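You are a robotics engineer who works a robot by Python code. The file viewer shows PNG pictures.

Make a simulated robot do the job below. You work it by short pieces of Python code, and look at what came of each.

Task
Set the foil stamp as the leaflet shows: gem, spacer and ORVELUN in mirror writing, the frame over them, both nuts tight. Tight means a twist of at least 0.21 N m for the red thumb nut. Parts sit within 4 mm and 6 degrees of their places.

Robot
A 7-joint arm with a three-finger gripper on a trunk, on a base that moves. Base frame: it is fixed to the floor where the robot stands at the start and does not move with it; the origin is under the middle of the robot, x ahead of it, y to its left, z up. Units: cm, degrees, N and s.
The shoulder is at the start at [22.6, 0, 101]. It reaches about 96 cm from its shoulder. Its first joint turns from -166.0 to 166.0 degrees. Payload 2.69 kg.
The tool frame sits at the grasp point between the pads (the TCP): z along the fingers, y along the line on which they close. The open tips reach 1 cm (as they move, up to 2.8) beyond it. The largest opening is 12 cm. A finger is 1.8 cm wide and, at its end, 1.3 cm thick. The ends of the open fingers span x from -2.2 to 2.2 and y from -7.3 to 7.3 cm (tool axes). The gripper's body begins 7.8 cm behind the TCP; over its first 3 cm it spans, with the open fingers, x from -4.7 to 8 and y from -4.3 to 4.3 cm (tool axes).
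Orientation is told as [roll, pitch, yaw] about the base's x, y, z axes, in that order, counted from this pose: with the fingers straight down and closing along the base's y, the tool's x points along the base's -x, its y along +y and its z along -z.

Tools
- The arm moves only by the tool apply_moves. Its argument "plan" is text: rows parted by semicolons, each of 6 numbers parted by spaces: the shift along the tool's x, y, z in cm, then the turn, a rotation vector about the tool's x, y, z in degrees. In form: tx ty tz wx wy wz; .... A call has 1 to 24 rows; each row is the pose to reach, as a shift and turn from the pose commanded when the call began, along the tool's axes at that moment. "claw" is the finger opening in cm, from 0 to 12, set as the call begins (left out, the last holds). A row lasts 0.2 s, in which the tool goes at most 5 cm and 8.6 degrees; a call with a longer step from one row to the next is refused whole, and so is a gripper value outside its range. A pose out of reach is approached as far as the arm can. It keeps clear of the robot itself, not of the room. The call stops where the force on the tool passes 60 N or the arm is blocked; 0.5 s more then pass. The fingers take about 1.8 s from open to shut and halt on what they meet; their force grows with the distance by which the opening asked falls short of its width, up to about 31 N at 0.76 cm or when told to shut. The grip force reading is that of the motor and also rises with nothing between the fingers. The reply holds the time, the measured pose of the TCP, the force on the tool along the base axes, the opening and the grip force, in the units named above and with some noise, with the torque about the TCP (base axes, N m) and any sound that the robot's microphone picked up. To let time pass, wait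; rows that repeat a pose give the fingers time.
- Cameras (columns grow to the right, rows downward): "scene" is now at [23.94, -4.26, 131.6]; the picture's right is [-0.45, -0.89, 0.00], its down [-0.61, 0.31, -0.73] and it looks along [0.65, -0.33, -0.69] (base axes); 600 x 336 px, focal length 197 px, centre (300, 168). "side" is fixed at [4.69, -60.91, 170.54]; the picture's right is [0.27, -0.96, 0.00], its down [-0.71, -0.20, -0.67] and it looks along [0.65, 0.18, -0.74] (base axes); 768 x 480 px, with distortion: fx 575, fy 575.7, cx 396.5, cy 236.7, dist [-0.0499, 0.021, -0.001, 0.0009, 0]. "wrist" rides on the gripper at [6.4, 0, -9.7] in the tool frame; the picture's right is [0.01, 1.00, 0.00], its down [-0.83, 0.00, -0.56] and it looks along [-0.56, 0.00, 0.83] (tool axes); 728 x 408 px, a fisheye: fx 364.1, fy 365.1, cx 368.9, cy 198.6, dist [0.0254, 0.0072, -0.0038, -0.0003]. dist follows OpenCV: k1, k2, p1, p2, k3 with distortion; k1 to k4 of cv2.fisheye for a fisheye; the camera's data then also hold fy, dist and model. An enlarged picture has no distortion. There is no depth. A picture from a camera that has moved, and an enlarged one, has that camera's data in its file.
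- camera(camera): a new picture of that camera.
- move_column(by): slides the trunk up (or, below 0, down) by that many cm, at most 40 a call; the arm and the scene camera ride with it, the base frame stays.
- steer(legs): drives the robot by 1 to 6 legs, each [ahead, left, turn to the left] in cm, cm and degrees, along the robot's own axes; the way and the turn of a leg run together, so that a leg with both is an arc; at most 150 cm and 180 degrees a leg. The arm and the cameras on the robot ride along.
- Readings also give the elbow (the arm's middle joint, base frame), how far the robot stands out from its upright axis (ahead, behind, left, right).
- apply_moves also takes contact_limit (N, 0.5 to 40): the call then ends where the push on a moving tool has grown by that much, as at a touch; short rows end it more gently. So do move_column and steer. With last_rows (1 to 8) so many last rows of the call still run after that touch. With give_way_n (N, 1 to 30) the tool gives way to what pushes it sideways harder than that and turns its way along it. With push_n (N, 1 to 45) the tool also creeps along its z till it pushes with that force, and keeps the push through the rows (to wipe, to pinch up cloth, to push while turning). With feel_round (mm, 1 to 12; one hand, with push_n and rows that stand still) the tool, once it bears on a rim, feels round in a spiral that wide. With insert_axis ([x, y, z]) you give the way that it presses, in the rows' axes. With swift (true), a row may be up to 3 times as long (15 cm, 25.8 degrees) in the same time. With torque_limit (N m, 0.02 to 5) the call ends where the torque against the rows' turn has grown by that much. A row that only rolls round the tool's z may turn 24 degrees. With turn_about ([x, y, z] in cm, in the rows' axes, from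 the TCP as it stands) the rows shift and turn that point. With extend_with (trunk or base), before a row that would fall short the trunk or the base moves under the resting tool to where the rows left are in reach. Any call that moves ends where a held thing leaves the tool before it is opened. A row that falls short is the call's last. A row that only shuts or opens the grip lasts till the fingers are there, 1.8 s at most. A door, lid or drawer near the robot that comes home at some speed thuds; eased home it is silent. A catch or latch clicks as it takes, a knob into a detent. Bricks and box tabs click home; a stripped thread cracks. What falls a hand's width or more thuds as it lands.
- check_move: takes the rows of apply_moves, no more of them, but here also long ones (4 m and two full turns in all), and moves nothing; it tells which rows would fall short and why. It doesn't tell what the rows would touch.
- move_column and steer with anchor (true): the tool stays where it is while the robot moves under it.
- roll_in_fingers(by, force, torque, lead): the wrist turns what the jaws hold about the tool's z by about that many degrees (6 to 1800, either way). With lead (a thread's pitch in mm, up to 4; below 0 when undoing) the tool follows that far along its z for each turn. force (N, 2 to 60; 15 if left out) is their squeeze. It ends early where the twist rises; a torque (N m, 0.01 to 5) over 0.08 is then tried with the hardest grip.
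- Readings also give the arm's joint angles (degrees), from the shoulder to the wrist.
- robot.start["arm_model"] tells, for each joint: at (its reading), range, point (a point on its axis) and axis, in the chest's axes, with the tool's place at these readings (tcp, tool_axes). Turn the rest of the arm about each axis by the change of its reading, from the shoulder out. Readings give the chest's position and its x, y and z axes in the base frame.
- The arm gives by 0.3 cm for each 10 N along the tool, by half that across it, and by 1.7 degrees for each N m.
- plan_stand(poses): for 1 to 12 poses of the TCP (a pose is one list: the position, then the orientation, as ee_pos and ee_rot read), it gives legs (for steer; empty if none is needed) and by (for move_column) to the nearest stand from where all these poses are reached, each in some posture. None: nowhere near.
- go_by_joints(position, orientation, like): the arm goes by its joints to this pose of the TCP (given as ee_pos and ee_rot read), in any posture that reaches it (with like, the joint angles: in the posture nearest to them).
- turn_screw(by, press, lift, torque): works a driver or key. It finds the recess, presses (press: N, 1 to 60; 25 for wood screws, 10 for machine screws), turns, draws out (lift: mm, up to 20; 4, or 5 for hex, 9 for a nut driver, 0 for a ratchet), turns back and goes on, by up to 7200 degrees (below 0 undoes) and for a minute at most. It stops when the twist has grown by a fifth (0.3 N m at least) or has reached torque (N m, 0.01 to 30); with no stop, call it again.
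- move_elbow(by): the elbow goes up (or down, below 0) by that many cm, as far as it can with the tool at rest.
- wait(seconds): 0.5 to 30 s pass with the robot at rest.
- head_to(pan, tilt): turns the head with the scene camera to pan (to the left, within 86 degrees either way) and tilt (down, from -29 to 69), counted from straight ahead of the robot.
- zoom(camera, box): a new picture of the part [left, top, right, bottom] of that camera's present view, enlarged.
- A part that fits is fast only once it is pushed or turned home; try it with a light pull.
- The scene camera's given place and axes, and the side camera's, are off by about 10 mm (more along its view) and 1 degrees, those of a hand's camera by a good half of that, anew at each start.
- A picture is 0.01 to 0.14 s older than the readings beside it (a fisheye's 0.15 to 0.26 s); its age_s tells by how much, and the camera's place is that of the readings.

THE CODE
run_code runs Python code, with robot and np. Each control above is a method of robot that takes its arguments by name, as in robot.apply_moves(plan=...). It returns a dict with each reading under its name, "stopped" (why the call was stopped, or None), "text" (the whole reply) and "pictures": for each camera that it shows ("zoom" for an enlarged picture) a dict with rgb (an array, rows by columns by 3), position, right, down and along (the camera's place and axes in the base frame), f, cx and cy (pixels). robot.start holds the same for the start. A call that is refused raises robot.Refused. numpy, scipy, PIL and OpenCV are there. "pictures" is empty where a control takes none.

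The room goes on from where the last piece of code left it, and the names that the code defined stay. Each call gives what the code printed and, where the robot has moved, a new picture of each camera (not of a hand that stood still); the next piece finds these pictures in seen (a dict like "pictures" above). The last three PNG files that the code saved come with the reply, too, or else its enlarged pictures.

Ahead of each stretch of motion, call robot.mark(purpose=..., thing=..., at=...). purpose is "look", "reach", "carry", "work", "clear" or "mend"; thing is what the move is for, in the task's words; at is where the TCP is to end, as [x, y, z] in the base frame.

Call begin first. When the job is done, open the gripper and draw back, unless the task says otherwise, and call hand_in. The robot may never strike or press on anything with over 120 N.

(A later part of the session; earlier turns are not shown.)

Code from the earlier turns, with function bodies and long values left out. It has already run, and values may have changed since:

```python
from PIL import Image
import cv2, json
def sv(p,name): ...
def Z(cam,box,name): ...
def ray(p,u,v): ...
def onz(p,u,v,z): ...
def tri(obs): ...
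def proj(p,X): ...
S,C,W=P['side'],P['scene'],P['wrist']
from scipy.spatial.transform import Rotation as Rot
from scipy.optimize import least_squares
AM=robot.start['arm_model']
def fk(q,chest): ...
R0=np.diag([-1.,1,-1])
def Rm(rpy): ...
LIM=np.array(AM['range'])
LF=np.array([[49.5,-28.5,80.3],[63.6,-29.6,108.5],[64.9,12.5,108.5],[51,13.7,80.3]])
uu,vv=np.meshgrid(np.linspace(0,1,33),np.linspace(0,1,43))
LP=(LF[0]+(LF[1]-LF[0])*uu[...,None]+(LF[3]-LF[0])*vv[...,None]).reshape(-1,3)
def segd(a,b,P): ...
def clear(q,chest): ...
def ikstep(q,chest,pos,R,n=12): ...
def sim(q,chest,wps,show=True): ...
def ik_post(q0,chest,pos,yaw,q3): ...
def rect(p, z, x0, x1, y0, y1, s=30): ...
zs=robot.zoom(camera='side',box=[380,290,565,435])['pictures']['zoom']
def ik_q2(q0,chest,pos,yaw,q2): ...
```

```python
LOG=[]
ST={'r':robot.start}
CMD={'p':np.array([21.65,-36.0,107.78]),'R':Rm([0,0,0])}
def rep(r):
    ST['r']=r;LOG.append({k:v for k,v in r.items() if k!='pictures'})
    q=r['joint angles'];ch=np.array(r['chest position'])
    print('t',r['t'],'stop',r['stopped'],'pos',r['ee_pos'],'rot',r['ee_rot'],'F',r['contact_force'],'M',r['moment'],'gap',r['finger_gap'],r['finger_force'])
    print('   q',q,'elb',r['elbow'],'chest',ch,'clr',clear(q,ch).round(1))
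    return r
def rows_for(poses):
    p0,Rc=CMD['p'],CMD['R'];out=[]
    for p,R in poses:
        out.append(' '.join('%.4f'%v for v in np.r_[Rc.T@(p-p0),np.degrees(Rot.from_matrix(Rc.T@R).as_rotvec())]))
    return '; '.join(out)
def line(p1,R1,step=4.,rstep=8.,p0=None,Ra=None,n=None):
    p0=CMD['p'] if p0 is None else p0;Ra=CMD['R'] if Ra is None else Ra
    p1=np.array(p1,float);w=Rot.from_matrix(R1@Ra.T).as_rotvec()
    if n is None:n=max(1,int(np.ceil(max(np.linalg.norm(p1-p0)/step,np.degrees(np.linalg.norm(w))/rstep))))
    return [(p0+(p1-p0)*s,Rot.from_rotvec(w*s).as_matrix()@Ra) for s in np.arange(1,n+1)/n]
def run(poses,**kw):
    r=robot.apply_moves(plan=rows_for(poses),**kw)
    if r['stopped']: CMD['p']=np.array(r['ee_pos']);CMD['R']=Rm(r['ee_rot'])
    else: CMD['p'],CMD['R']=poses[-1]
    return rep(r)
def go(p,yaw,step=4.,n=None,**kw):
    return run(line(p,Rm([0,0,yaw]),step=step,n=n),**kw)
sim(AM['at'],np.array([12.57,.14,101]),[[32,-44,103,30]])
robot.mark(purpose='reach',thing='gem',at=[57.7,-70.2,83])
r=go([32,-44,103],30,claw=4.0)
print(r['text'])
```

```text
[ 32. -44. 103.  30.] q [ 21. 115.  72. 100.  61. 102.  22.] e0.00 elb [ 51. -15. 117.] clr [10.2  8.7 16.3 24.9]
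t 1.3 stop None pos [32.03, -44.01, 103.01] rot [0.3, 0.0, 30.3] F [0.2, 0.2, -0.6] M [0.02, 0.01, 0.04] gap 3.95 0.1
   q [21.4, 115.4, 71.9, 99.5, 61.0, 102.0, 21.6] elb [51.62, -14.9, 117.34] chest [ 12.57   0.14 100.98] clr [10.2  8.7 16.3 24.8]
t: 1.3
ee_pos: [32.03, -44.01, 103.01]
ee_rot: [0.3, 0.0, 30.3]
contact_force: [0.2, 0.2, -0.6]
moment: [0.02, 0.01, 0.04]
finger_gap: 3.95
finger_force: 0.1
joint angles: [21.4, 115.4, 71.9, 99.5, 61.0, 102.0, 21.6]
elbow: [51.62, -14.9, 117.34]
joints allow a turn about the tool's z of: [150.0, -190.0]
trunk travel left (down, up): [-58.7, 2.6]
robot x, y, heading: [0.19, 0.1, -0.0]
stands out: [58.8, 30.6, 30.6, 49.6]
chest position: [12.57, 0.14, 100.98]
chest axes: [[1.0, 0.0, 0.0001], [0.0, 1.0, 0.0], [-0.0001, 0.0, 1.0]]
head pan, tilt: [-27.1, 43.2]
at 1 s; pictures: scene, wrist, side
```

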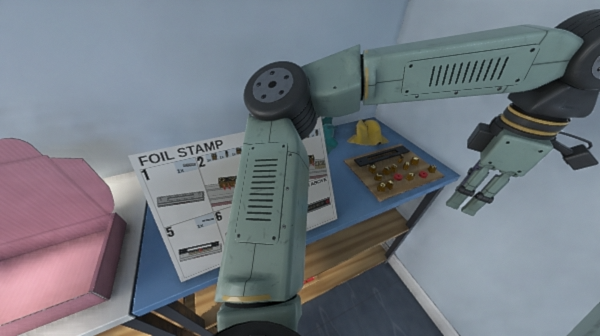

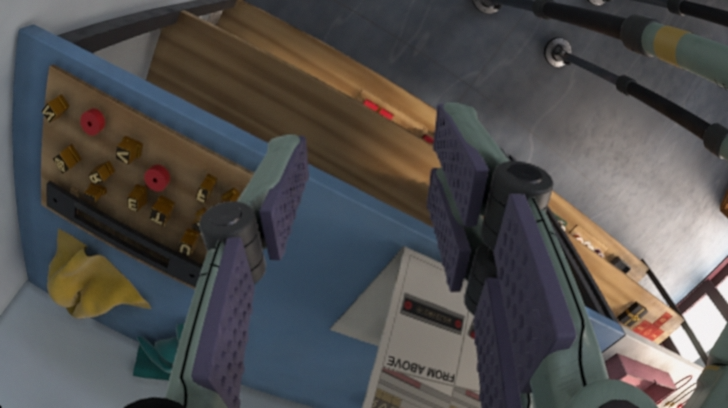

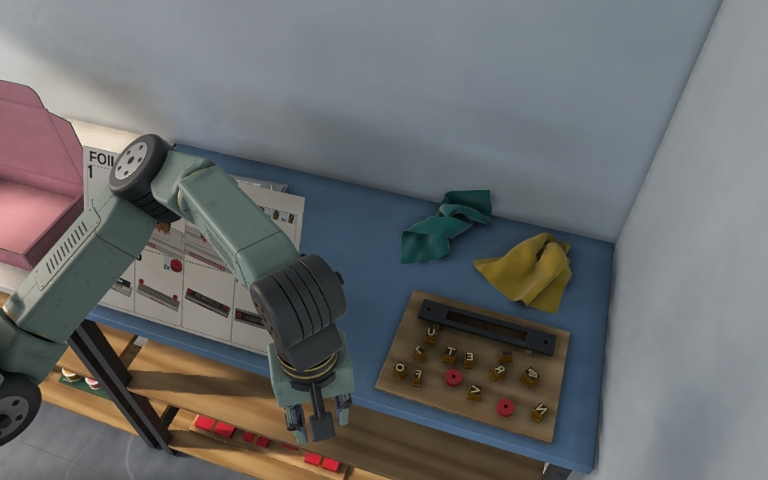

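```python
z1=Z('side',[95,200,300,365],'a.png')
z2=Z('scene',[440,130,540,230],'b.png')
z3=Z('wrist',[200,60,600,360],'c.png')
print({k:v for k,v in z3.items() if k!='rgb'})
print({k:v for k,v in seen['wrist'].items() if k!='rgb'})
```

```text
{'position': array([ 26.56, -47.34, 112.63]), 'right': array([-0.51,  0.86,  0.01]), 'down': array([0.72, 0.42, 0.56]), 'along': array([ 0.48,  0.29, -0.83]), 'f': 554.3, 'cx': 294.8, 'cy': 340.0, 'age_s': 0.216}
{'position': array([ 26.56, -47.34, 112.63]), 'right': array([-0.51,  0.86,  0.01]), 'down': array([0.72, 0.42, 0.56]), 'along': array([ 0.48,  0.29, -0.83]), 'f': 364.1, 'cx': 368.9, 'cy': 198.6, 'fy': 365.1, 'dist': array([ 0.03,  0.01, -0.  , -0.  ]), 'model': 'fisheye', 'age_s': 0.216}
at 1 s; pictures: a.png, b.png, c.png
```

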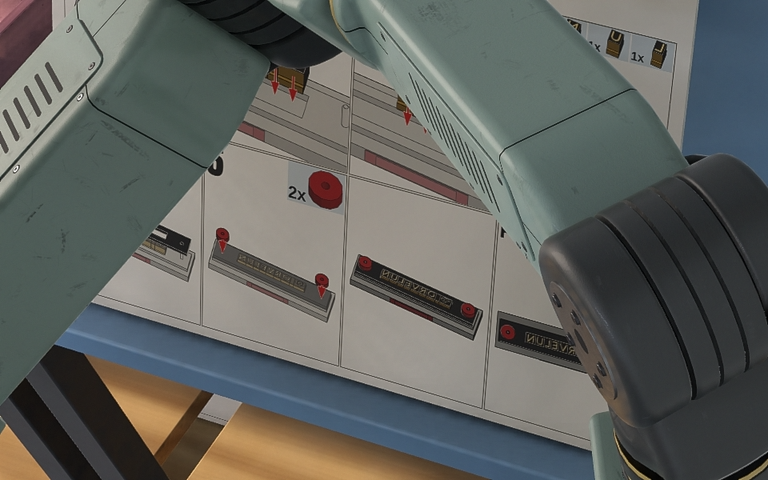

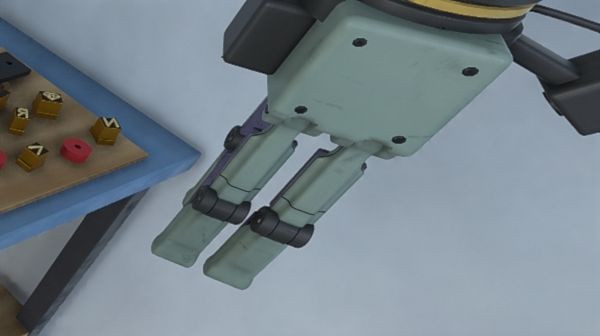

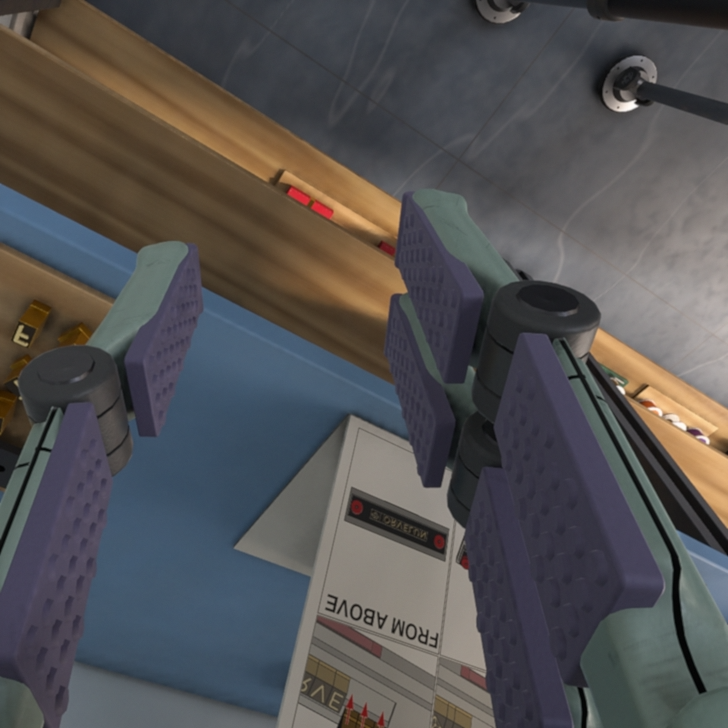

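```python
def totool(p,r):
    R=Rm(r['ee_rot']);t=np.array(r['ee_pos']);q=dict(p)
    q['position']=R.T@(p['position']-t)
    for k in('right','down','along'):q[k]=R.T@p[k]
    return q
zt=totool(z3,ST['r'])
def ony(p,u,v,y):
    o,d=ray(p,u,v); return o+d*(y-o[1])/d[1]
print(zt['position'],[ony(zt,*a) for a in [(196,245,-2),(203,288,-2),(140,352,-2),(156,435,-2),(404,193,2),(395,262,2),(392,295,2),(386,343,2),(462,292,2),(444,381,2),(432,398,2),(424,485,2)]])
robot.mark(purpose='reach',thing='gem',at=[44,-60,105.5])
r=rep(robot.move_column(by=2.4))
r=rep(robot.steer(legs=[[11.5,-16.5,0]]))
print(r['text'])
CMD['p']=np.array(r['ee_pos']);CMD['R']=Rm(r['ee_rot'])
```

```text
[ 6.4  -0.06 -9.62] [array([ 1.86, -2.  ,  0.56]), array([ 0.74, -2.  ,  0.85]), array([ 2.38, -2.  , -3.88]), array([ 0.93, -2.  , -3.85]), array([2.93, 2.  , 0.55]), array([1.46, 2.  , 0.65]), array([0.74, 2.  , 0.56]), array([-0.5 ,  2.  ,  0.61]), array([ 3.13,  2.  , -3.65]), array([ 1.73,  2.  , -3.62]), array([ 1.12,  2.  , -3.25]), array([-0.33,  2.  , -3.63])]
t 2.2 stop None pos [32.05, -43.95, 105.27] rot [-0.2, 0.0, 30.1] F [1.0, -1.5, 0.3] M [0.0, 0.02, -0.01] gap 3.95 0.1
   q [21.4, 115.2, 71.7, 99.9, 61.5, 102.0, 21.5] elb [51.18, -14.92, 119.9] chest [ 12.68  -0.03 103.39] clr [11.5 10.  17.7 25.7]
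t 4.4 stop None pos [44.02, -60.39, 105.27] rot [-0.3, 0.0, 30.2] F [0.4, -1.0, 0.5] M [0.03, 0.02, -0.01] gap 3.95 0.1
   q [21.4, 115.3, 71.6, 99.9, 61.5, 102.0, 21.5] elb [63.38, -31.22, 119.83] chest [ 24.54 -16.25 103.4 ] clr [ 4.5  4.4 15.  28.6]
t: 4.4
ee_pos: [44.02, -60.39, 105.27]
ee_rot: [-0.3, 0.0, 30.2]
contact_force: [0.4, -1.0, 0.5]
moment: [0.03, 0.02, -0.01]
finger_gap: 3.95
finger_force: 0.1
joint angles: [21.4, 115.3, 71.6, 99.9, 61.5, 102.0, 21.5]
elbow: [63.38, -31.22, 119.83]
trunk travel left (down, up): [-61.1, 0.2]
robot x, y, heading: [12.06, -16.24, 0.1]
stands out: [58.8, 30.6, 30.6, 49.5]
chest position: [24.54, -16.25, 103.4]
chest axes: [[1.0, 0.0015, -0.0001], [-0.0015, 1.0, 0.0002], [0.0002, -0.0002, 1.0]]
head pan, tilt: [-27.1, 43.2]
at 4 s; pictures: scene, wrist, side
```

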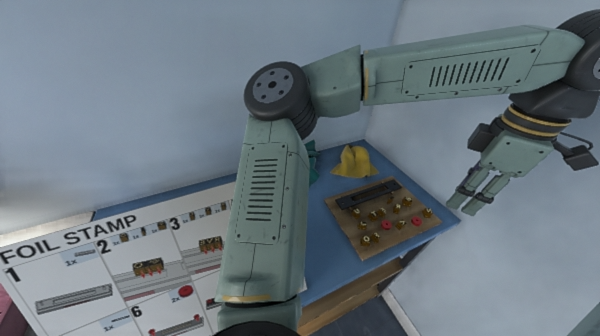

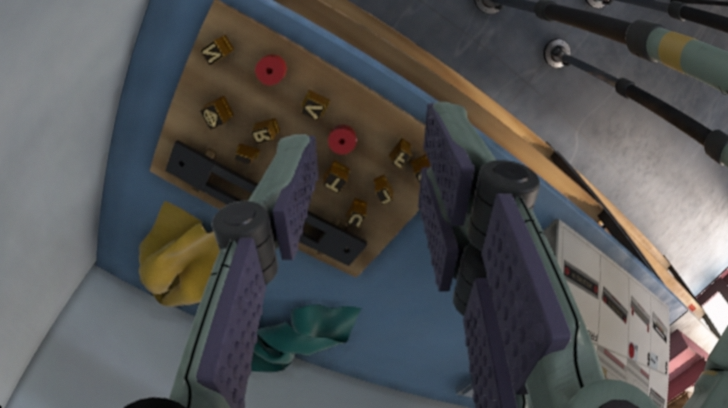

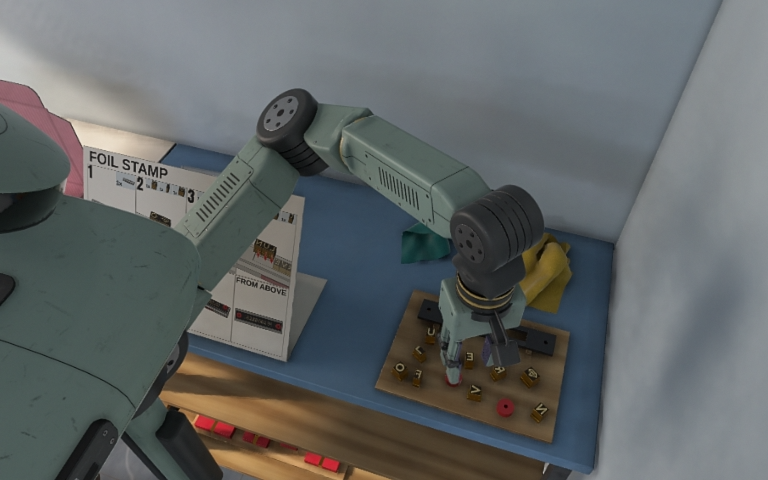

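```python
np.set_printoptions(precision=3,suppress=True,linewidth=160)
for i in range(3):
    r=robot.camera(camera='wrist');p=r['pictures']['wrist'];print(r.keys() if i==0 else '',p['position'],p['right'].round(4).tolist(),p['along'].round(4).tolist(),p['age_s'])
V={}
V['v1']=Z('wrist',[150,0,430,280],'a.png')
V['v1g']=Z('wrist',[180,60,300,180],'b.png')
V['v1f']=Z('wrist',[200,60,600,360],'c.png')
zt=totool(V['v1f'],ST['r']);print({k:v for k,v in zt.items() if k!='rgb'})
```

```text
dict_keys(['stopped', 'text', 'taken', 'pictures']) [ 38.28 -63.59 115.01] [-0.5071, 0.8619, -0.0029] [0.4825, 0.281, -0.8297] 0.216
 [ 38.28 -63.59 115.01] [-0.5071, 0.8619, -0.0029] [0.4825, 0.281, -0.8297] 0.216
 [ 38.28 -63.59 115.01] [-0.5071, 0.8619, -0.0029] [0.4825, 0.281, -0.8297] 0.216
{'position': array([ 6.571,  0.071, -9.741]), 'right': array([ 0.005,  1.   , -0.002]), 'down': array([-0.83 ,  0.003, -0.558]), 'along': array([-0.558,  0.004,  0.83 ]), 'f': 554.3, 'cx': 294.8, 'cy': 340.0, 'age_s': 0.216}
at 4 s; pictures: a.png, b.png, c.png
```

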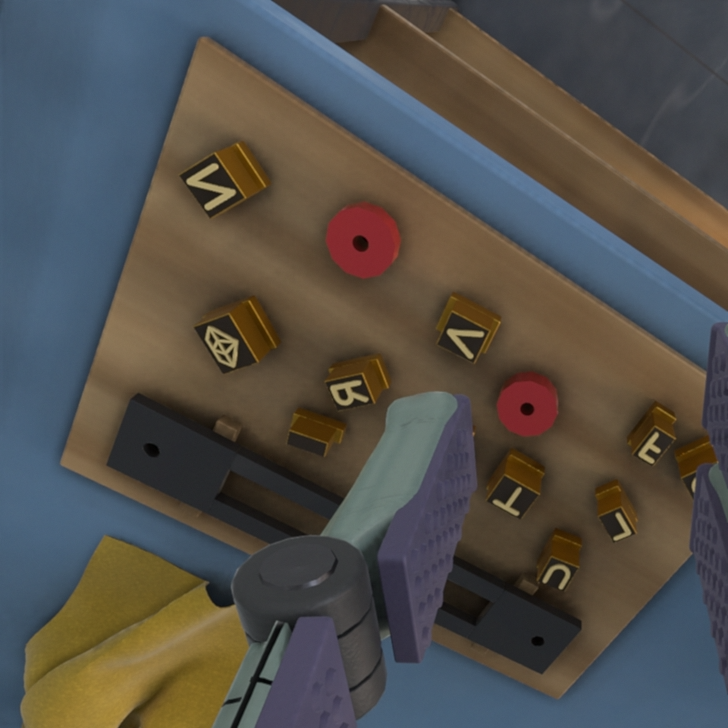

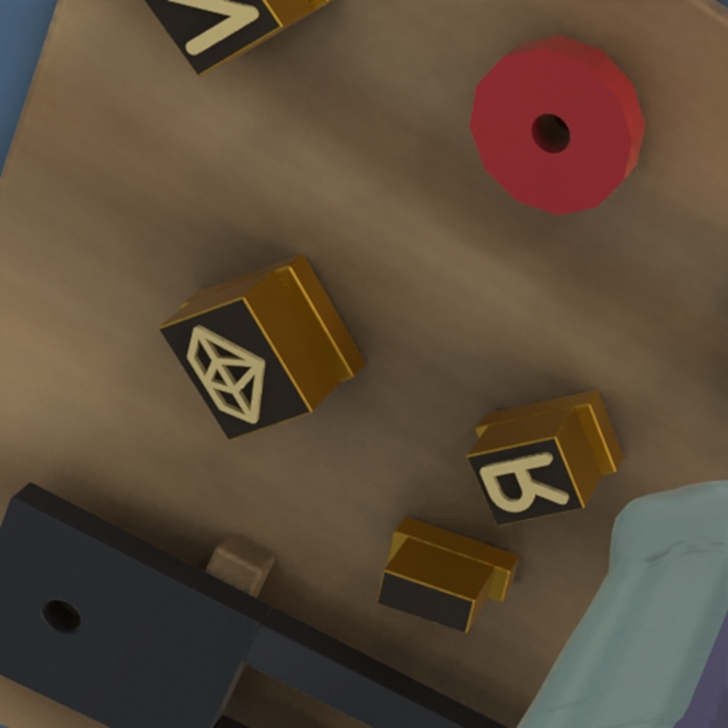

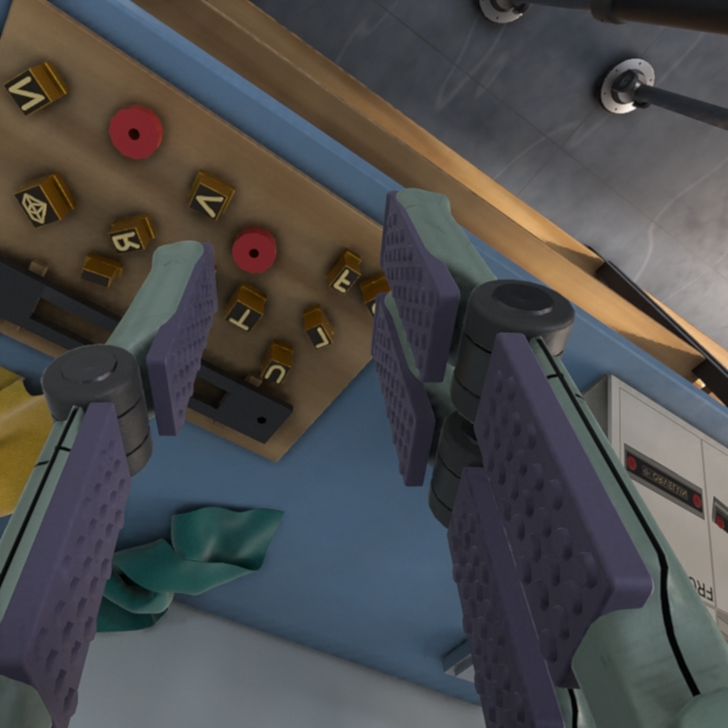

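```python
def r2w(u,v,z,x1,y1,s): return np.array([x1-v/s,y1-u/s,z])
def sidepx(u,v): return proj(zs,r2w(u,v,82.5,72,-42,30))[0]
gs=sidepx(*np.mean([[837,390],[886,436],[848,474],[799,430]],0))
gw=np.mean([[162,327],[244,298],[311,412],[230,438]],0)
print('gem',tri([(zs,*gs),(V['v1g'],*gw)]))
print('nut',tri([(zs,*sidepx(741,644)),(V['v1g'],551,133)]))
print('hole',tri([(zs,*sidepx(893,221)),(V['v1g'],61,616)]))
print('nutL w-w',tri([(W,218,278),(V['v1'],527,409)]),tri([(zs,*sidepx(460,551)),(V['v1'],527,409)]))
print('holeL w-w',tri([(W,276,330),(V['v1'],538,641)]),tri([(zs,*sidepx(241,180)),(V['v1'],538,641)]))
print('board BL w-w',tri([(W,306,340),(V['v1'],560,697)]))
print([ony(zt,*a) for a in [(210,244,-2),(218,286,-2),(162,350,-2),(176,434,-2),(388,192,2),(381,262,2),(378,293,2),(372,343,2),(440,292,2),(424,381,2),(418,398,2),(407,484,2)]])
def cur():
    r=ST['r'];return np.array(r['joint angles']),np.array(r['chest position'])
def posture(pos,yaw,q2=123,seed=None):
    q,ch=cur()
    az=np.degrees(np.arctan2(pos[1]-ch[1],pos[0]-ch[0]-10))
    q=np.array([-az-38,q2,55,85,50,105,az+140-yaw]) if seed is None else seed
    q,e=ik_q2(q,ch,np.array(pos,float),yaw,q2)
    return q,e,clear(q,ch)
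for pos,yaw in [([57.5,-70,92],48),([57.5,-70,84],48),([88,-3,92],87),([88,-3,86],87),([89,14,86],87),([53,-48,84],60)]:
    for q2 in (123,116):print(pos,posture(pos,yaw,q2))
```

```text
gem (array([ 51.927, -69.08 ,  91.439]), [0.25, 0.25])
nut (array([ 47.442, -66.539,  88.649]), [0.26, 0.26])
hole (array([ 62.123, -71.658,  85.325]), [0.56, 0.56])
nutL w-w (array([ 52.765, -58.222,  82.503]), [0.02, 0.02]) (array([ 53.786, -57.644,  81.288]), [0.58, 0.58])
holeL w-w (array([ 64.628, -51.181,  82.8  ]), [0.12, 0.12]) (array([ 68.519, -49.481,  78.545]), [0.21, 0.21])
board BL w-w (array([ 69.637, -46.994,  81.002]), [0.01, 0.01])
[array([ 0.796, -2.   ,  3.142]), array([-0.801, -2.   ,  3.893]), array([ 1.51 , -2.   , -2.515]), array([-0.353, -2.   , -2.466]), array([2.799, 2.   , 1.24 ]), array([1.242, 2.   , 1.233]), array([0.48 , 2.   , 1.217]), array([-0.973,  2.   ,  1.347]), array([ 3.054,  2.   , -3.382]), array([ 1.551,  2.   , -3.348]), array([ 1.097,  2.   , -3.191]), array([-0.612,  2.   , -3.383])]
[57.5, -70, 92] (array([ 29.8  , 123.   , 113.377,  79.997,  52.349,  76.516,  33.813]), np.float64(3.615047466096744e-05), array([ 7.636,  7.688, 16.281, 32.751]))
[57.5, -70, 92] (array([ 27.141, 116.   , 103.259,  79.998,  61.889,  82.709,  29.745]), np.float64(5.044323026690053e-07), array([ 4.24 ,  4.082, 14.528, 32.751]))
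[57.5, -70, 84] (array([ 34.97 , 123.   , 127.347,  83.025,  47.915,  63.963,  35.585]), np.float64(1.1455156098122507e-06), array([ 8.198,  8.305, 16.269, 32.747]))
[57.5, -70, 84] (array([ 30.051, 116.   , 115.627,  83.027,  59.251,  70.568,  30.306]), np.float64(0.0005597787507486483), array([ 4.39 ,  4.237, 14.23 , 32.746]))
[88, -3, 92] (array([-57.079, 123.   , 107.269,  88.749,  55.534,  76.287,  70.735]), np.float64(0.0004450567535991046), array([11.791, 10.407,  7.71 , 15.438]))
[88, -3, 92] (array([-58.952, 116.   ,  98.985,  88.75 ,  63.576,  82.485,  67.031]), np.float64(0.00019572457451725073), array([ 9.239,  7.739,  5.311, 15.438]))
[88, -3, 86] (array([-53.843, 123.   , 116.82 ,  91.197,  54.373,  67.062,  71.168]), np.float64(2.0181649043856885e-07), array([10.623,  9.228,  5.558, 15.436]))
[88, -3, 86] (array([-57.137, 116.   , 107.773,  91.198,  63.201,  73.532,  67.005]), np.float64(0.00043513437238407816), array([ 8.306,  6.806,  3.208, 15.436]))
[89, 14, 86] (array([-53.659, 123.   , 134.751,  71.352,  40.21 ,  67.331,  99.82 ]), np.float64(1.4342436260059375e-06), array([10.207,  8.739,  5.235, 15.938]))
[89, 14, 86] (array([-59.736, 116.   , 119.491,  71.354,  54.569,  73.79 ,  93.526]), np.float64(1.5500565966517426e-06), array([ 8.897,  7.397,  2.759, 15.938]))
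[53, -48, 84] (array([ -4.328, 123.   ,  99.042, 129.766,  68.028,  63.278,   2.51 ]), np.float64(0.00020631655784780588), array([ 5.792,  7.09 ,  3.724, 11.185]))
[53, -48, 84] (array([ -5.333, 116.   ,  95.235, 129.766,  72.375,  69.916,  -0.093]), np.float64(9.481534927084908e-07), array([ 2.536,  3.861,  1.384, 11.185]))
at 4 s; pictures: none, as the robot has not moved
```

```python
cs=np.array([onz(V['v1g'],u,v,83.3) for u,v in [[162,327],[244,298],[311,412],[230,438]]]);print(cs,cs.mean(0))
e=(cs[3]-cs[0])+(cs[2]-cs[1]);print(np.degrees(np.arctan2(e[1],e[0])),np.linalg.norm(e)/2,np.linalg.norm(cs[0]-cs[1]))
g=cs.mean(0)
def goj(pos,yaw,q2=122.5):
    q,e,c=posture(pos,yaw,q2);assert e<.01
    q0,ch=cur();mc=np.min([clear(q0+(q-q0)*s,ch) for s in np.linspace(0,1,15)],0);print('like',q.round(0),'path clr',mc)
    assert mc.min()>2.5
    r=robot.go_by_joints(position=[float(x) for x in pos],orientation=[0,0,float(yaw)],like=[float(x) for x in q])
    CMD['p']=np.array(pos,float);CMD['R']=Rm([0,0,yaw]);return rep(r)
robot.mark(purpose='reach',thing='gem',at=[float(g[0]),float(g[1]),84.3])
r=goj([g[0],g[1],92],47);print(r['text'])
```

```text
[[ 56.169 -72.244  83.3  ]
 [ 54.89  -71.12   83.3  ]
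 [ 56.385 -69.437  83.3  ]
 [ 57.657 -70.588  83.3  ]] [ 56.276 -70.847  83.3  ]
48.2172918333614 2.2386265869358897 1.7023088080581208
like [ 32. 122. 113.  79.  53.  77.  34.] path clr [ 4.528  4.393 15.021 28.646]
t 6.1 stop None pos [56.16, -70.89, 91.93] rot [0.3, 0.0, 46.9] F [-0.2, 0.1, -0.8] M [-0.01, -0.01, -0.02] gap 3.95 0.0
   q [30.1, 118.6, 107.5, 78.8, 57.7, 80.6, 31.6] elb [60.84, -35.46, 119.54] chest [ 24.56 -16.28 103.4 ] clr [ 6.   5.9 16.1 33.8]
t: 6.1
ee_pos: [56.16, -70.89, 91.93]
ee_rot: [0.3, 0.0, 46.9]
contact_force: [-0.2, 0.1, -0.8]
moment: [-0.01, -0.01, -0.02]
finger_gap: 3.95
finger_force: 0.0
joint angles: [30.1, 118.6, 107.5, 78.8, 57.7, 80.6, 31.6]
elbow: [60.84, -35.46, 119.54]
trunk travel left (down, up): [-61.1, 0.2]
robot x, y, heading: [12.09, -16.27, 0.1]
stands out: [56.2, 30.6, 30.6, 61.8]
chest position: [24.56, -16.28, 103.4]
chest axes: [[1.0, 0.0016, 0.0], [-0.0016, 1.0, 0.0001], [0.0, -0.0001, 1.0]]
head pan, tilt: [-27.1, 43.2]
at 6 s; pictures: scene, wrist, side
```

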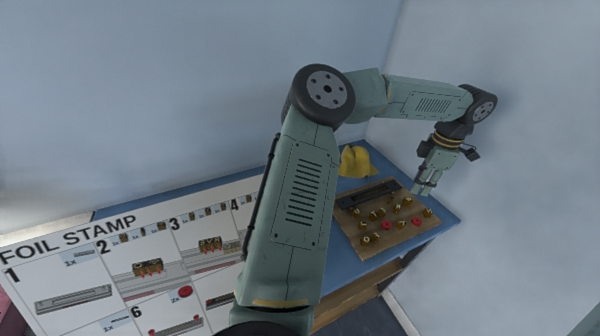

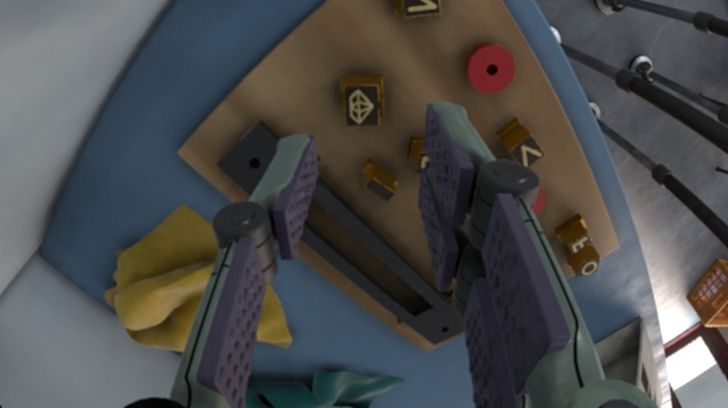

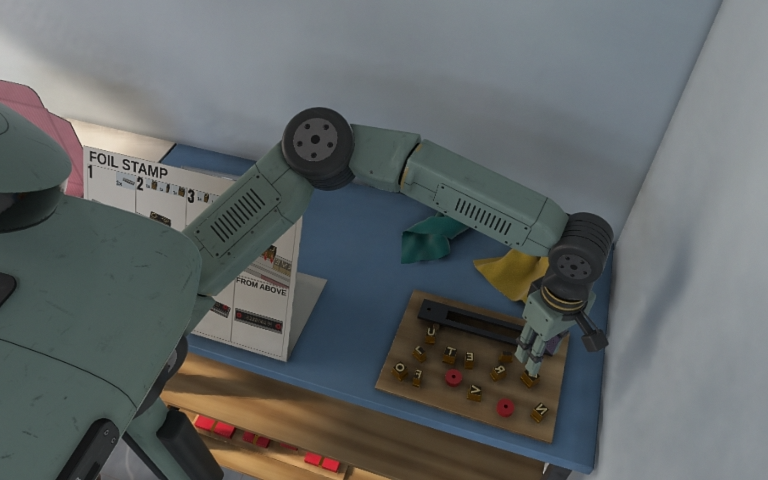

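```python
r=rep(robot.wait(seconds=0.5))
def wz(X,half=61,name=None):
    p=robot.camera(camera='wrist')['pictures']['wrist']
    u,v=proj(p,X)[0];u=int(np.clip(u,half,728-half));v=int(np.clip(v,half,408-half))
    z=robot.zoom(camera='wrist',box=[u-half,v-half,u+half,v+half])['pictures']['zoom']
    if name:sv(z,name)
    return z
V['v2']=Z('wrist',[220,0,620,400],'a.png')
V['v2g']=wz(g,name='b.png')
V['v2b']=Z('wrist',[330,0,550,220],'c.png')
zt=totool(V['v2'],ST['r']);print({k:v for k,v in zt.items() if k!='rgb'})
print(V['v2']['position'],seen['wrist']['position'],V['v2']['along'].tolist(),seen['wrist']['along'].tolist())
```

```text
t 6.6 stop None pos [56.23, -70.94, 91.94] rot [0.0, 0.0, 46.9] F [-0.9, -0.7, -0.3] M [-0.01, -0.02, -0.02] gap 3.95 0.0
   q [30.0, 118.8, 107.5, 79.1, 58.0, 80.5, 31.4] elb [60.63, -35.44, 119.86] chest [ 24.56 -16.27 103.4 ] clr [ 6.   6.  16.1 33.7]
{'position': array([ 6.461, -0.062, -9.74 ]), 'right': array([0.005, 1.   , 0.   ]), 'down': array([-0.83 ,  0.004, -0.558]), 'along': array([-0.558,  0.002,  0.83 ]), 'f': 501.4, 'cx': 254.6, 'cy': 360.8, 'age_s': 0.235}
[ 51.86 -75.7  101.68] [ 51.96 -75.65 101.63] [0.3797, 0.4089, -0.8298] [0.3726, 0.4113, -0.8319]
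at 7 s; pictures: scene, wrist, side, a.png, b.png, c.png
```

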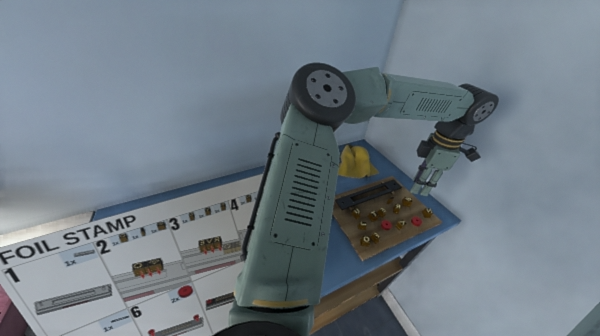

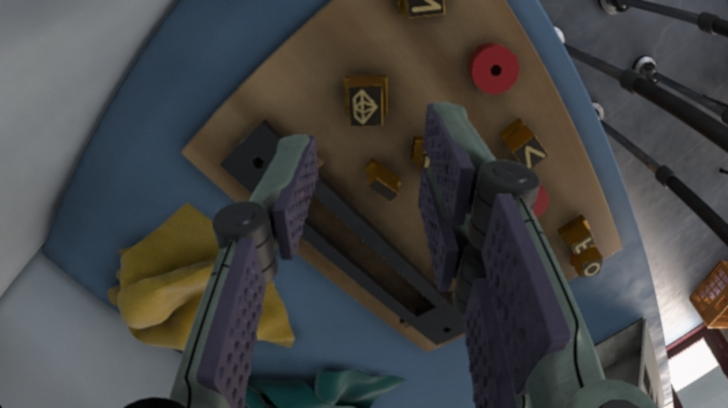

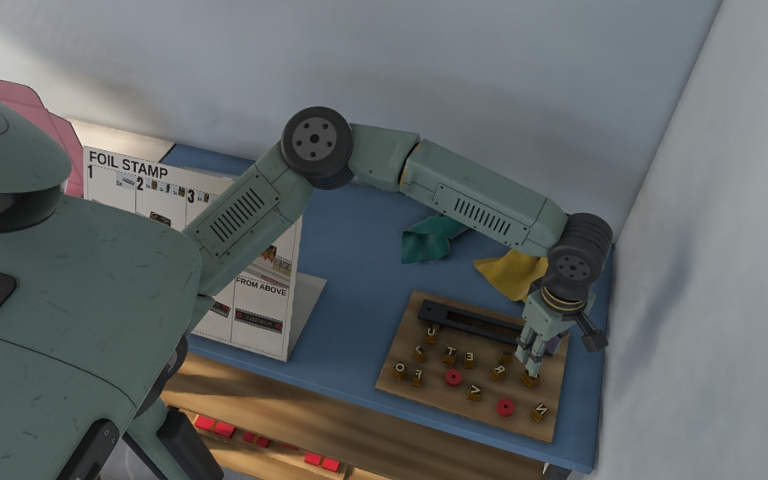

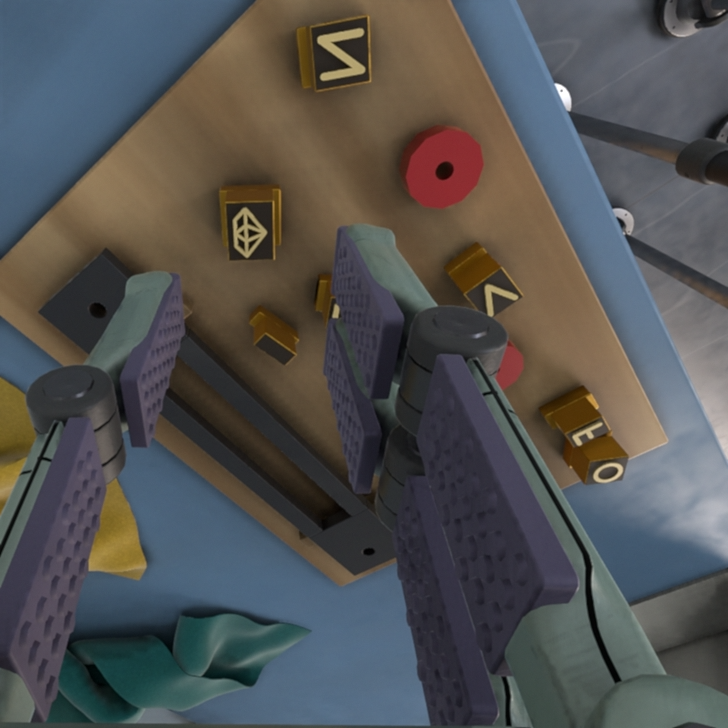

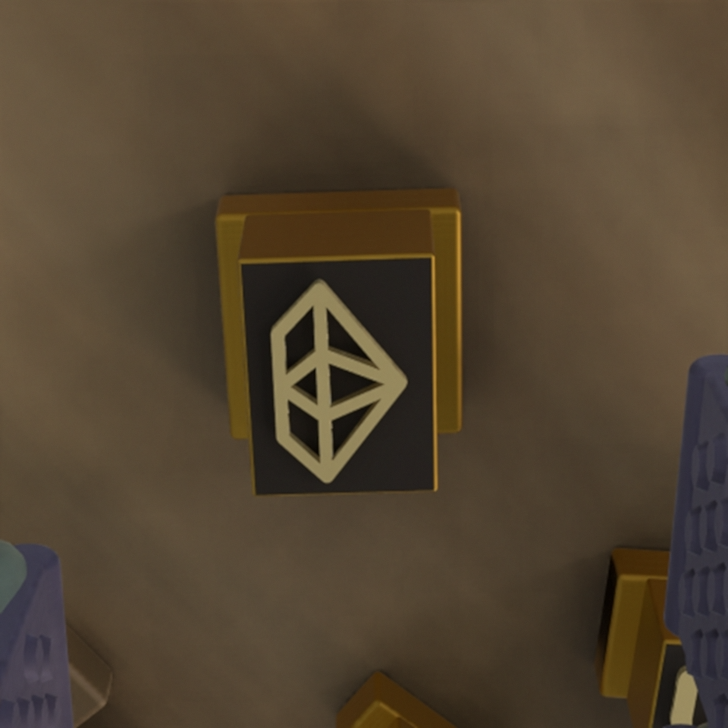

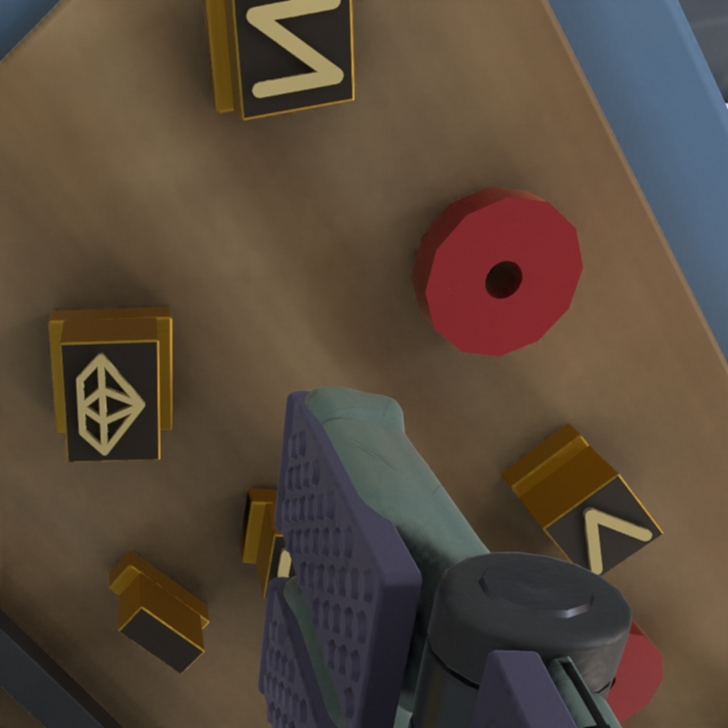

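```python
t=robot.zoom(camera='wrist',box=[130,220,320,360])['pictures']['zoom']
V['v0']=dict(position=W['position'],right=W['right'],down=W['down'],along=W['along'],f=t['f'],cx=t['cx'],cy=t['cy'])
OBS=[]
def add(v,**k):
    for n,uv in k.items():OBS.append((v,n,uv))
add('v0',nL=(396,289),hL=(586,452),hR=(170,435),O=(581,285),BL=(677,482))
add('v1',nL=(527,409),hL=(538,641),BL=(560,697),N1=(181,178),N3=(246,197),N4=(211,218))
add('v1g',nR=(551,133),hR=(61,616),g1=(162,327),g2=(244,298),g3=(311,412),g4=(230,438),s1=(385,572),s2=(475,601),s3=(467,632),s4=(379,603))
add('v2',hR=(98,310),hL=(369,551),O=(608,472),BL=(345,585),N1=(311,26),N3=(371,82),N4=(316,91))
add('v2b',nR=(504,279),s1=(140,606),s2=(204,650),s3=(184,672),s4=(121,630))
add('v2g',g1=(241,261),g2=(433,257),g3=(437,490),g4=(255,494))
def camR(p):
    M=np.stack([p['right'],p['down'],p['along']],1);u,s,vt=np.linalg.svd(M);return u@vt
CAL={'d':np.zeros(6)}
def fix(p,d=None,e=None):
    d=CAL['d'] if d is None else d
    M=camR(p);q=dict(p);q['position']=p['position']+M@d[:3];M=M@Rot.from_rotvec(np.radians(d[3:])).as_matrix()
    if e is not None:q['position']=q['position']+e[:3];M=Rot.from_rotvec(np.radians(e[3:])).as_matrix()@M
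    q['right'],q['down'],q['along']=M.T;return q
LOOSE={'v1':3,'v0':2}
import re
def BA(show=True):
    names=sorted({n for _,n,_ in OBS if sum(1 for o in OBS if o[1]==n)>1});ob=[o for o in OBS if o[1] in names]
    key=lambda v:re.match(r'v\d+',v).group();vs=sorted({key(o[0]) for o in ob})
    X0=np.array([tri([(fix(V[v]),*uv) for v,m,uv in ob if m==n])[0] for n in names])
    def f(x):
        d=x[:6];E=x[6:6+6*len(vs)].reshape(-1,6);X=x[6+6*len(vs):].reshape(-1,3)
        cams={v:fix(V[v],d,E[vs.index(key(v))]) for v in {o[0] for o in ob}}
        r=[(proj(cams[v],X[names.index(n)])[0]-uv)/1.2 for v,n,uv in ob]
        return np.r_[np.concatenate(r),d[:3]/.5,d[3:]/.6,np.concatenate([np.r_[e[:3]/.03,e[3:]/.05]/LOOSE.get(v,1) for e,v in zip(E,vs)])]
    s=least_squares(f,np.r_[CAL['d'],np.zeros(6*len(vs)),X0.ravel()]);x=s.x
    sd=np.sqrt(np.diag(np.linalg.inv(s.jac.T@s.jac)))
    CAL['d']=x[:6];CAL['X']=dict(zip(names,x[6+6*len(vs):].reshape(-1,3)))
    print('d',x[:6],'sd',sd[:6],'rms',np.sqrt(np.mean(s.fun[:2*len(ob)]**2))*1.2)
    if show:
        for v,e in zip(vs,x[6:6+6*len(vs)].reshape(-1,6)):print(v,e)
        for n in names:print(n,CAL['X'][n])
    for o,rr in zip(ob,s.fun[:2*len(ob)].reshape(-1,2)):
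        if np.abs(rr).max()>2:print('big',o,rr*1.2)
BA()
V['v2t']=Z('wrist',[250,115,372,237],'a.png')
V['v2f']=Z('wrist',[380,90,502,212],'b.png')
V['v2h']=Z('wrist',[260,90,480,310],'c.png')
```

```text
d [ 0.008 -0.107 -0.07   0.283 -0.233 -0.308] sd [0.416 0.46  0.482 0.294 0.309 0.385] rms 0.5664008508785235
v0 [-0.003  0.004 -0.017 -0.003  0.063  0.023]
v1 [ 0.015 -0.008  0.023 -0.015 -0.033  0.016]
v2 [-0.001 -0.     0.002  0.009 -0.007 -0.007]
BL [ 69.666 -47.144  80.746]
N1 [ 50.597 -74.671  83.072]
N3 [ 50.078 -72.236  83.088]
N4 [ 51.559 -73.225  83.026]
O [ 51.417 -49.414  83.154]
g1 [ 56.313 -72.638  82.982]
g2 [ 54.973 -71.482  83.054]
g3 [ 56.437 -69.772  83.094]
g4 [ 57.789 -70.936  83.039]
hL [ 64.939 -51.247  82.317]
hR [ 63.796 -72.982  82.372]
nL [ 52.711 -58.497  82.289]
nR [ 49.689 -67.87   82.293]
s1 [ 59.002 -67.517  82.972]
s2 [ 58.696 -65.754  82.993]
s3 [ 59.379 -65.646  83.077]
s4 [ 59.675 -67.386  83.055]
big ('v1', 'N1', (181, 178)) [-0.968 -2.566]
at 7 s; pictures: a.png, b.png, c.png
```

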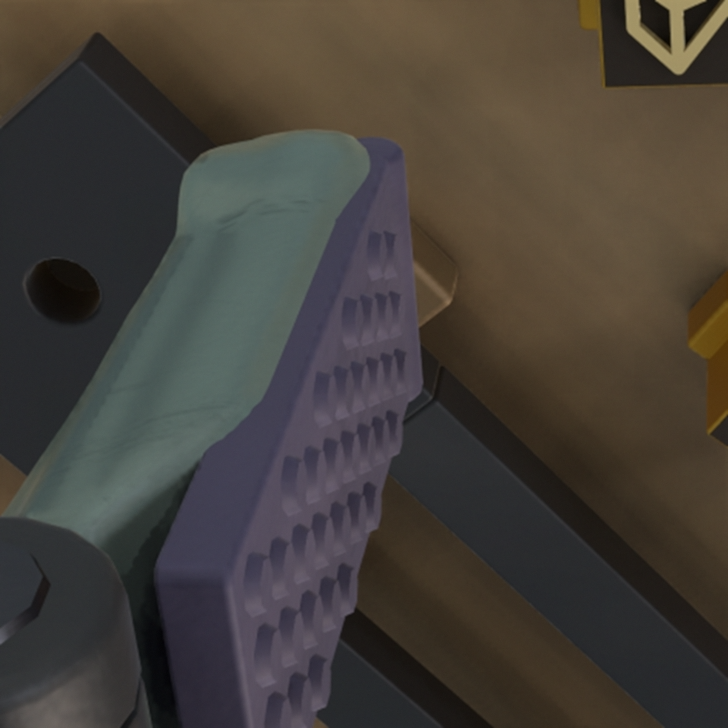

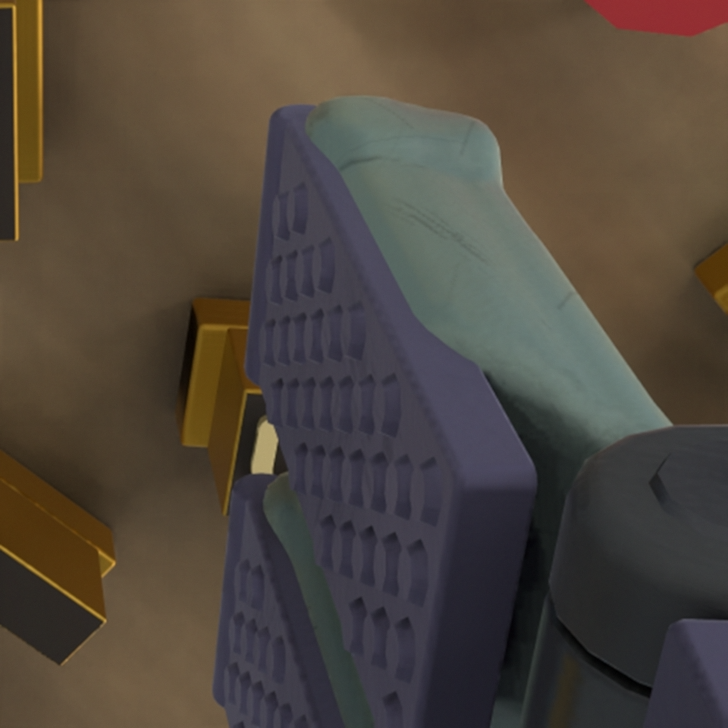

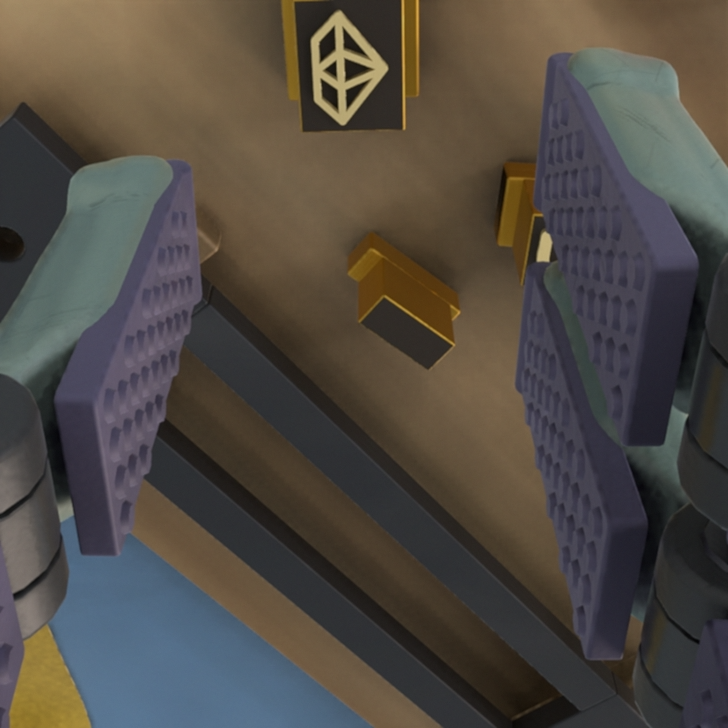

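```python
NOMp=np.array([6.43,-0.03,-9.72])
def mount(p,r):
    q=totool(p,r);return np.r_[q['position'],q['right'],q['along']]
print(mount(W,robot.start),mount(V['v2'],ST['r']))
a=np.array([-0.5575,0.0031,0.8302]);a/=np.linalg.norm(a);rr=np.array([0.0055,1,0]);rr-=a*(a@rr);rr/=np.linalg.norm(rr)
NOMR=np.stack([rr,np.cross(a,rr),a],1)
def intool(p,d=None):
    q=dict(p);q['position']=NOMp.copy();q['right'],q['down'],q['along']=NOMR.T;return fix(q,d)
pu=[(192,162),(201,300),(103,402),(119,554),(548,55),(534,205),(650,266),(624,445),(526,264),(515,388),(606,520),(587,658)]
def padpts(w,zt,zb,h):
    return np.array([[c+s*w/2,y,z] for c,y in((0,-h),(1.3,h),(-1.3,h)) for z in(zt,zb) for s in(1,-1)])
d0=CAL['d'].copy()
def f(x):
    return np.r_[((proj(intool(V['v2h'],x[:6]),padpts(*x[6:]))-np.array(pu))/2).ravel(),x[:3]/.5,(x[3:6]-d0[3:])/.35,(x[9]-1.99)/.03]
s=least_squares(f,np.r_[d0,1.8,2.3,-2.5,2]);print(s.x,np.sqrt(np.diag(np.linalg.inv(s.jac.T@s.jac))),s.fun[:24]*2)
print(intool(V['v2h'],s.x[:6])['position'])
c=fix(V['v2g'])
G=np.mean([CAL['X']['g%d'%i] for i in(1,2,3,4)],0);ex=CAL['X']['g4']-CAL['X']['g1']+CAL['X']['g3']-CAL['X']['g2'];ex[2]=0;ex/=np.linalg.norm(ex);ey=np.cross([0,0,1],ex)
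def onplane(p,u,v,X,n):
    o,d=ray(p,u,v);return o+d*((np.array(X)-o)@n)/(d@n)
for uv in [(241,261),(433,257),(246,213),(430,209),(216,213),(461,208),(220,194),(457,188)]:
    X=onplane(c,*uv,CAL['X']['g1']/2+CAL['X']['g2']/2,ex);print(uv,round((X-G)@ey,3),round(X[2],3))
```

```text
[ 6.55  -0.172 -9.77   0.004  1.     0.002 -0.557  0.001  0.831] [ 6.461 -0.062 -9.74   0.005  1.     0.    -0.558  0.002  0.83 ]
[-0.111  0.248  0.166  1.456  0.341 -0.088  1.743  2.8   -2.076  2.11 ] [0.031 0.281 0.416 0.234 0.152 0.122 0.017 0.511 0.503 0.014] [-8.654  2.455 -7.52  -6.001  4.351 -2.891  9.549  5.471  4.655  3.644  3.989 -3.306 -2.292 -5.377 -6.614  0.662  5.488  1.1    4.496 -5.937 -1.447  3.973
 -5.208  4.868]
[ 6.131 -0.139 -9.72 ]
(241, 261) -0.886 82.977
(433, 257) 0.884 83.048
(246, 213) -0.927 81.337
(430, 209) 0.894 81.413
(216, 213) -1.227 81.3
(461, 208) 1.199 81.413
(220, 194) -1.233 80.582
(457, 188) 1.186 80.656
at 7 s; pictures: none, as the robot has not moved
```

```python
def padpts(w,zt,zb,h,hb,c0=1.3,wb=None):
    wb=w if wb is None else wb
    return np.array([[c+s*ww/2,sg*hh,z] for c,sg in((0,-1),(c0,1),(-c0,1)) for z,hh,ww in((zt,h,w),(zb,hb,wb)) for s in(1,-1)])
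for sh in (.03,.3):
    def f(x):
        return np.r_[((proj(intool(V['v2h'],x[:6]),padpts(*x[6:]))-np.array(pu))/2).ravel(),x[:3]/.5,(x[3:6]-d0[3:])/.35,(x[9]-1.99)/sh,(x[11]-1.3)/.05]
    s=least_squares(f,np.r_[d0,1.8,2.3,-2.5,2,2,1.3,1.8]);print(s.x,'\n',np.sqrt(np.diag(np.linalg.inv(s.jac.T@s.jac))),'\n',(s.fun[:24]*2).round(1))
    print(intool(V['v2h'],s.x[:6])['position'])
```

```text
[-0.017  0.123  0.082  0.309 -0.122 -0.143  1.824  2.432 -2.183  1.994  2.158  1.292  1.704] 
 [0.033 0.293 0.419 0.295 0.163 0.122 0.034 0.532 0.512 0.028 0.033 0.021 0.032] 
 [-0.9  0.6  1.2 -0.9 -3.2 -1.4  3.5  0.5  0.   0.2 -1.1  2.   1.6 -0.6 -2.6 -0.8  1.2 -0.3 -0.1 -1.3  2.1  3.4 -1.5 -1.4]
[ 6.282 -0.046 -9.72 ]
[-0.017  0.075  0.051  0.323 -0.12  -0.142  1.842  2.551 -2.111  2.013  2.179  1.303  1.719] 
 [0.033 0.332 0.432 0.298 0.163 0.123 0.067 0.66  0.565 0.07  0.075 0.044 0.061] 
 [-1.   0.6  1.1 -0.9 -3.2 -1.4  3.5  0.5  0.   0.2 -1.1  2.1  1.6 -0.6 -2.6 -0.8  1.2 -0.4 -0.1 -1.3  2.1  3.3 -1.4 -1.4]
[ 6.339 -0.046 -9.72 ]
at 7 s; pictures: none, as the robot has not moved
```

```python
def BA(show=True):
    names=sorted({n for _,n,_ in OBS if sum(1 for o in OBS if o[1]==n)>1});ob=[o for o in OBS if o[1] in names]
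    key=lambda v:re.match(r'v\d+',v).group();vs=sorted({key(o[0]) for o in ob})
    X0=np.array([tri([(fix(V[v]),*uv) for v,m,uv in ob if m==n])[0] for n in names])
    k=13+6*len(vs)
    def f(x):
        d=x[:6];E=x[13:k].reshape(-1,6);X=x[k:].reshape(-1,3)
        cams={v:fix(V[v],d,E[vs.index(key(v))]) for v in {o[0] for o in ob}}
        r=[(proj(cams[v],X[names.index(n)])[0]-uv)/1.0 for v,n,uv in ob]
        return np.r_[np.concatenate(r),d[:3]/.5,d[3:]/.6,np.concatenate([np.r_[e[:3]/.03,e[3:]/.05]/LOOSE.get(v,1) for e,v in zip(E,vs)]),
           ((proj(intool(V['v2h'],d),padpts(*x[6:13]))-np.array(pu))/3).ravel(),(x[9]-1.99)/.05,(x[11]-1.3)/.05]
    s=least_squares(f,np.r_[CAL['d'],1.8,2.4,-2.2,2,2.15,1.3,1.7,np.zeros(6*len(vs)),X0.ravel()]);x=s.x
    sd=np.sqrt(np.diag(np.linalg.inv(s.jac.T@s.jac)))
    CAL['d']=x[:6];CAL['X']=dict(zip(names,x[k:].reshape(-1,3)))
    print('d',x[:6],'sd',sd[:6],'pads',x[6:13],'rms',np.sqrt(np.mean(s.fun[:2*len(ob)]**2)),'cam',intool(V['v2h'])['position'])
    if show:
        for v,e in zip(vs,x[13:k].reshape(-1,6)):print(v,e)
        for n in names:print(n,CAL['X'][n])
    for o,rr in zip(ob,s.fun[:2*len(ob)].reshape(-1,2)):
        if np.abs(rr).max()>2.5:print('big',o,rr)
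BA()
ZT=np.mean([CAL['X']['g%d'%i][2] for i in(1,2,3,4)])
im=rect(fix(V['v1']),ZT,46,70,-77,-45,32)
Image.fromarray(im).save('a.png')
Image.fromarray(rect(fix(V['v0']),ZT,46,70,-77,-45,32)).save('b.png')
```

```text
d [-0.022  0.083  0.057  0.222 -0.096 -0.206] sd [0.032 0.302 0.422 0.221 0.152 0.149] pads [ 1.834  2.481 -2.148  2.002  2.171  1.3    1.715] rms 0.5745174228508835 cam [ 6.329 -0.051 -9.719]
v0 [ 0.003  0.01  -0.018 -0.003  0.072  0.041]
v1 [ 0.012 -0.017  0.026 -0.031 -0.026  0.019]
v2 [-0.002 -0.001  0.002  0.012 -0.01  -0.007]
BL [ 69.771 -47.016  80.865]
N1 [ 50.75  -74.473  83.117]
N3 [ 50.232 -72.044  83.142]
N4 [ 51.71  -73.031  83.074]
O [ 51.564 -49.28   83.266]
g1 [ 56.454 -72.445  83.026]
g2 [ 55.117 -71.293  83.103]
g3 [ 56.578 -69.587  83.148]
g4 [ 57.926 -70.749  83.087]
hL [ 65.057 -51.11   82.42 ]
hR [ 63.923 -72.789  82.404]
nL [ 52.864 -58.337  82.365]
nR [ 49.844 -67.686  82.364]
s1 [ 59.136 -67.337  83.03 ]
s2 [ 58.83  -65.58   83.057]
s3 [ 59.512 -65.472  83.14 ]
s4 [ 59.808 -67.207  83.112]
big ('v1', 'N1', (181, 178)) [-0.981 -2.593]
Traceback (most recent call last):
  File "code19", line 26, in <module>
    Image.fromarray(rect(fix(V['v0']),ZT,46,70,-77,-45,32)).save('b.png')
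                    ~~~~^^^^^^^^^^^^^^^^^^^^^^^^^^^^^^^^^^
  File "code7", line 24, in rect
    return cv2.remap(p['rgb'],uv[...,0],uv[...,1],cv2.INTER_CUBIC)
                     ~^^^^^^^
KeyError: 'rgb'
at 7 s; pictures: a.png
```

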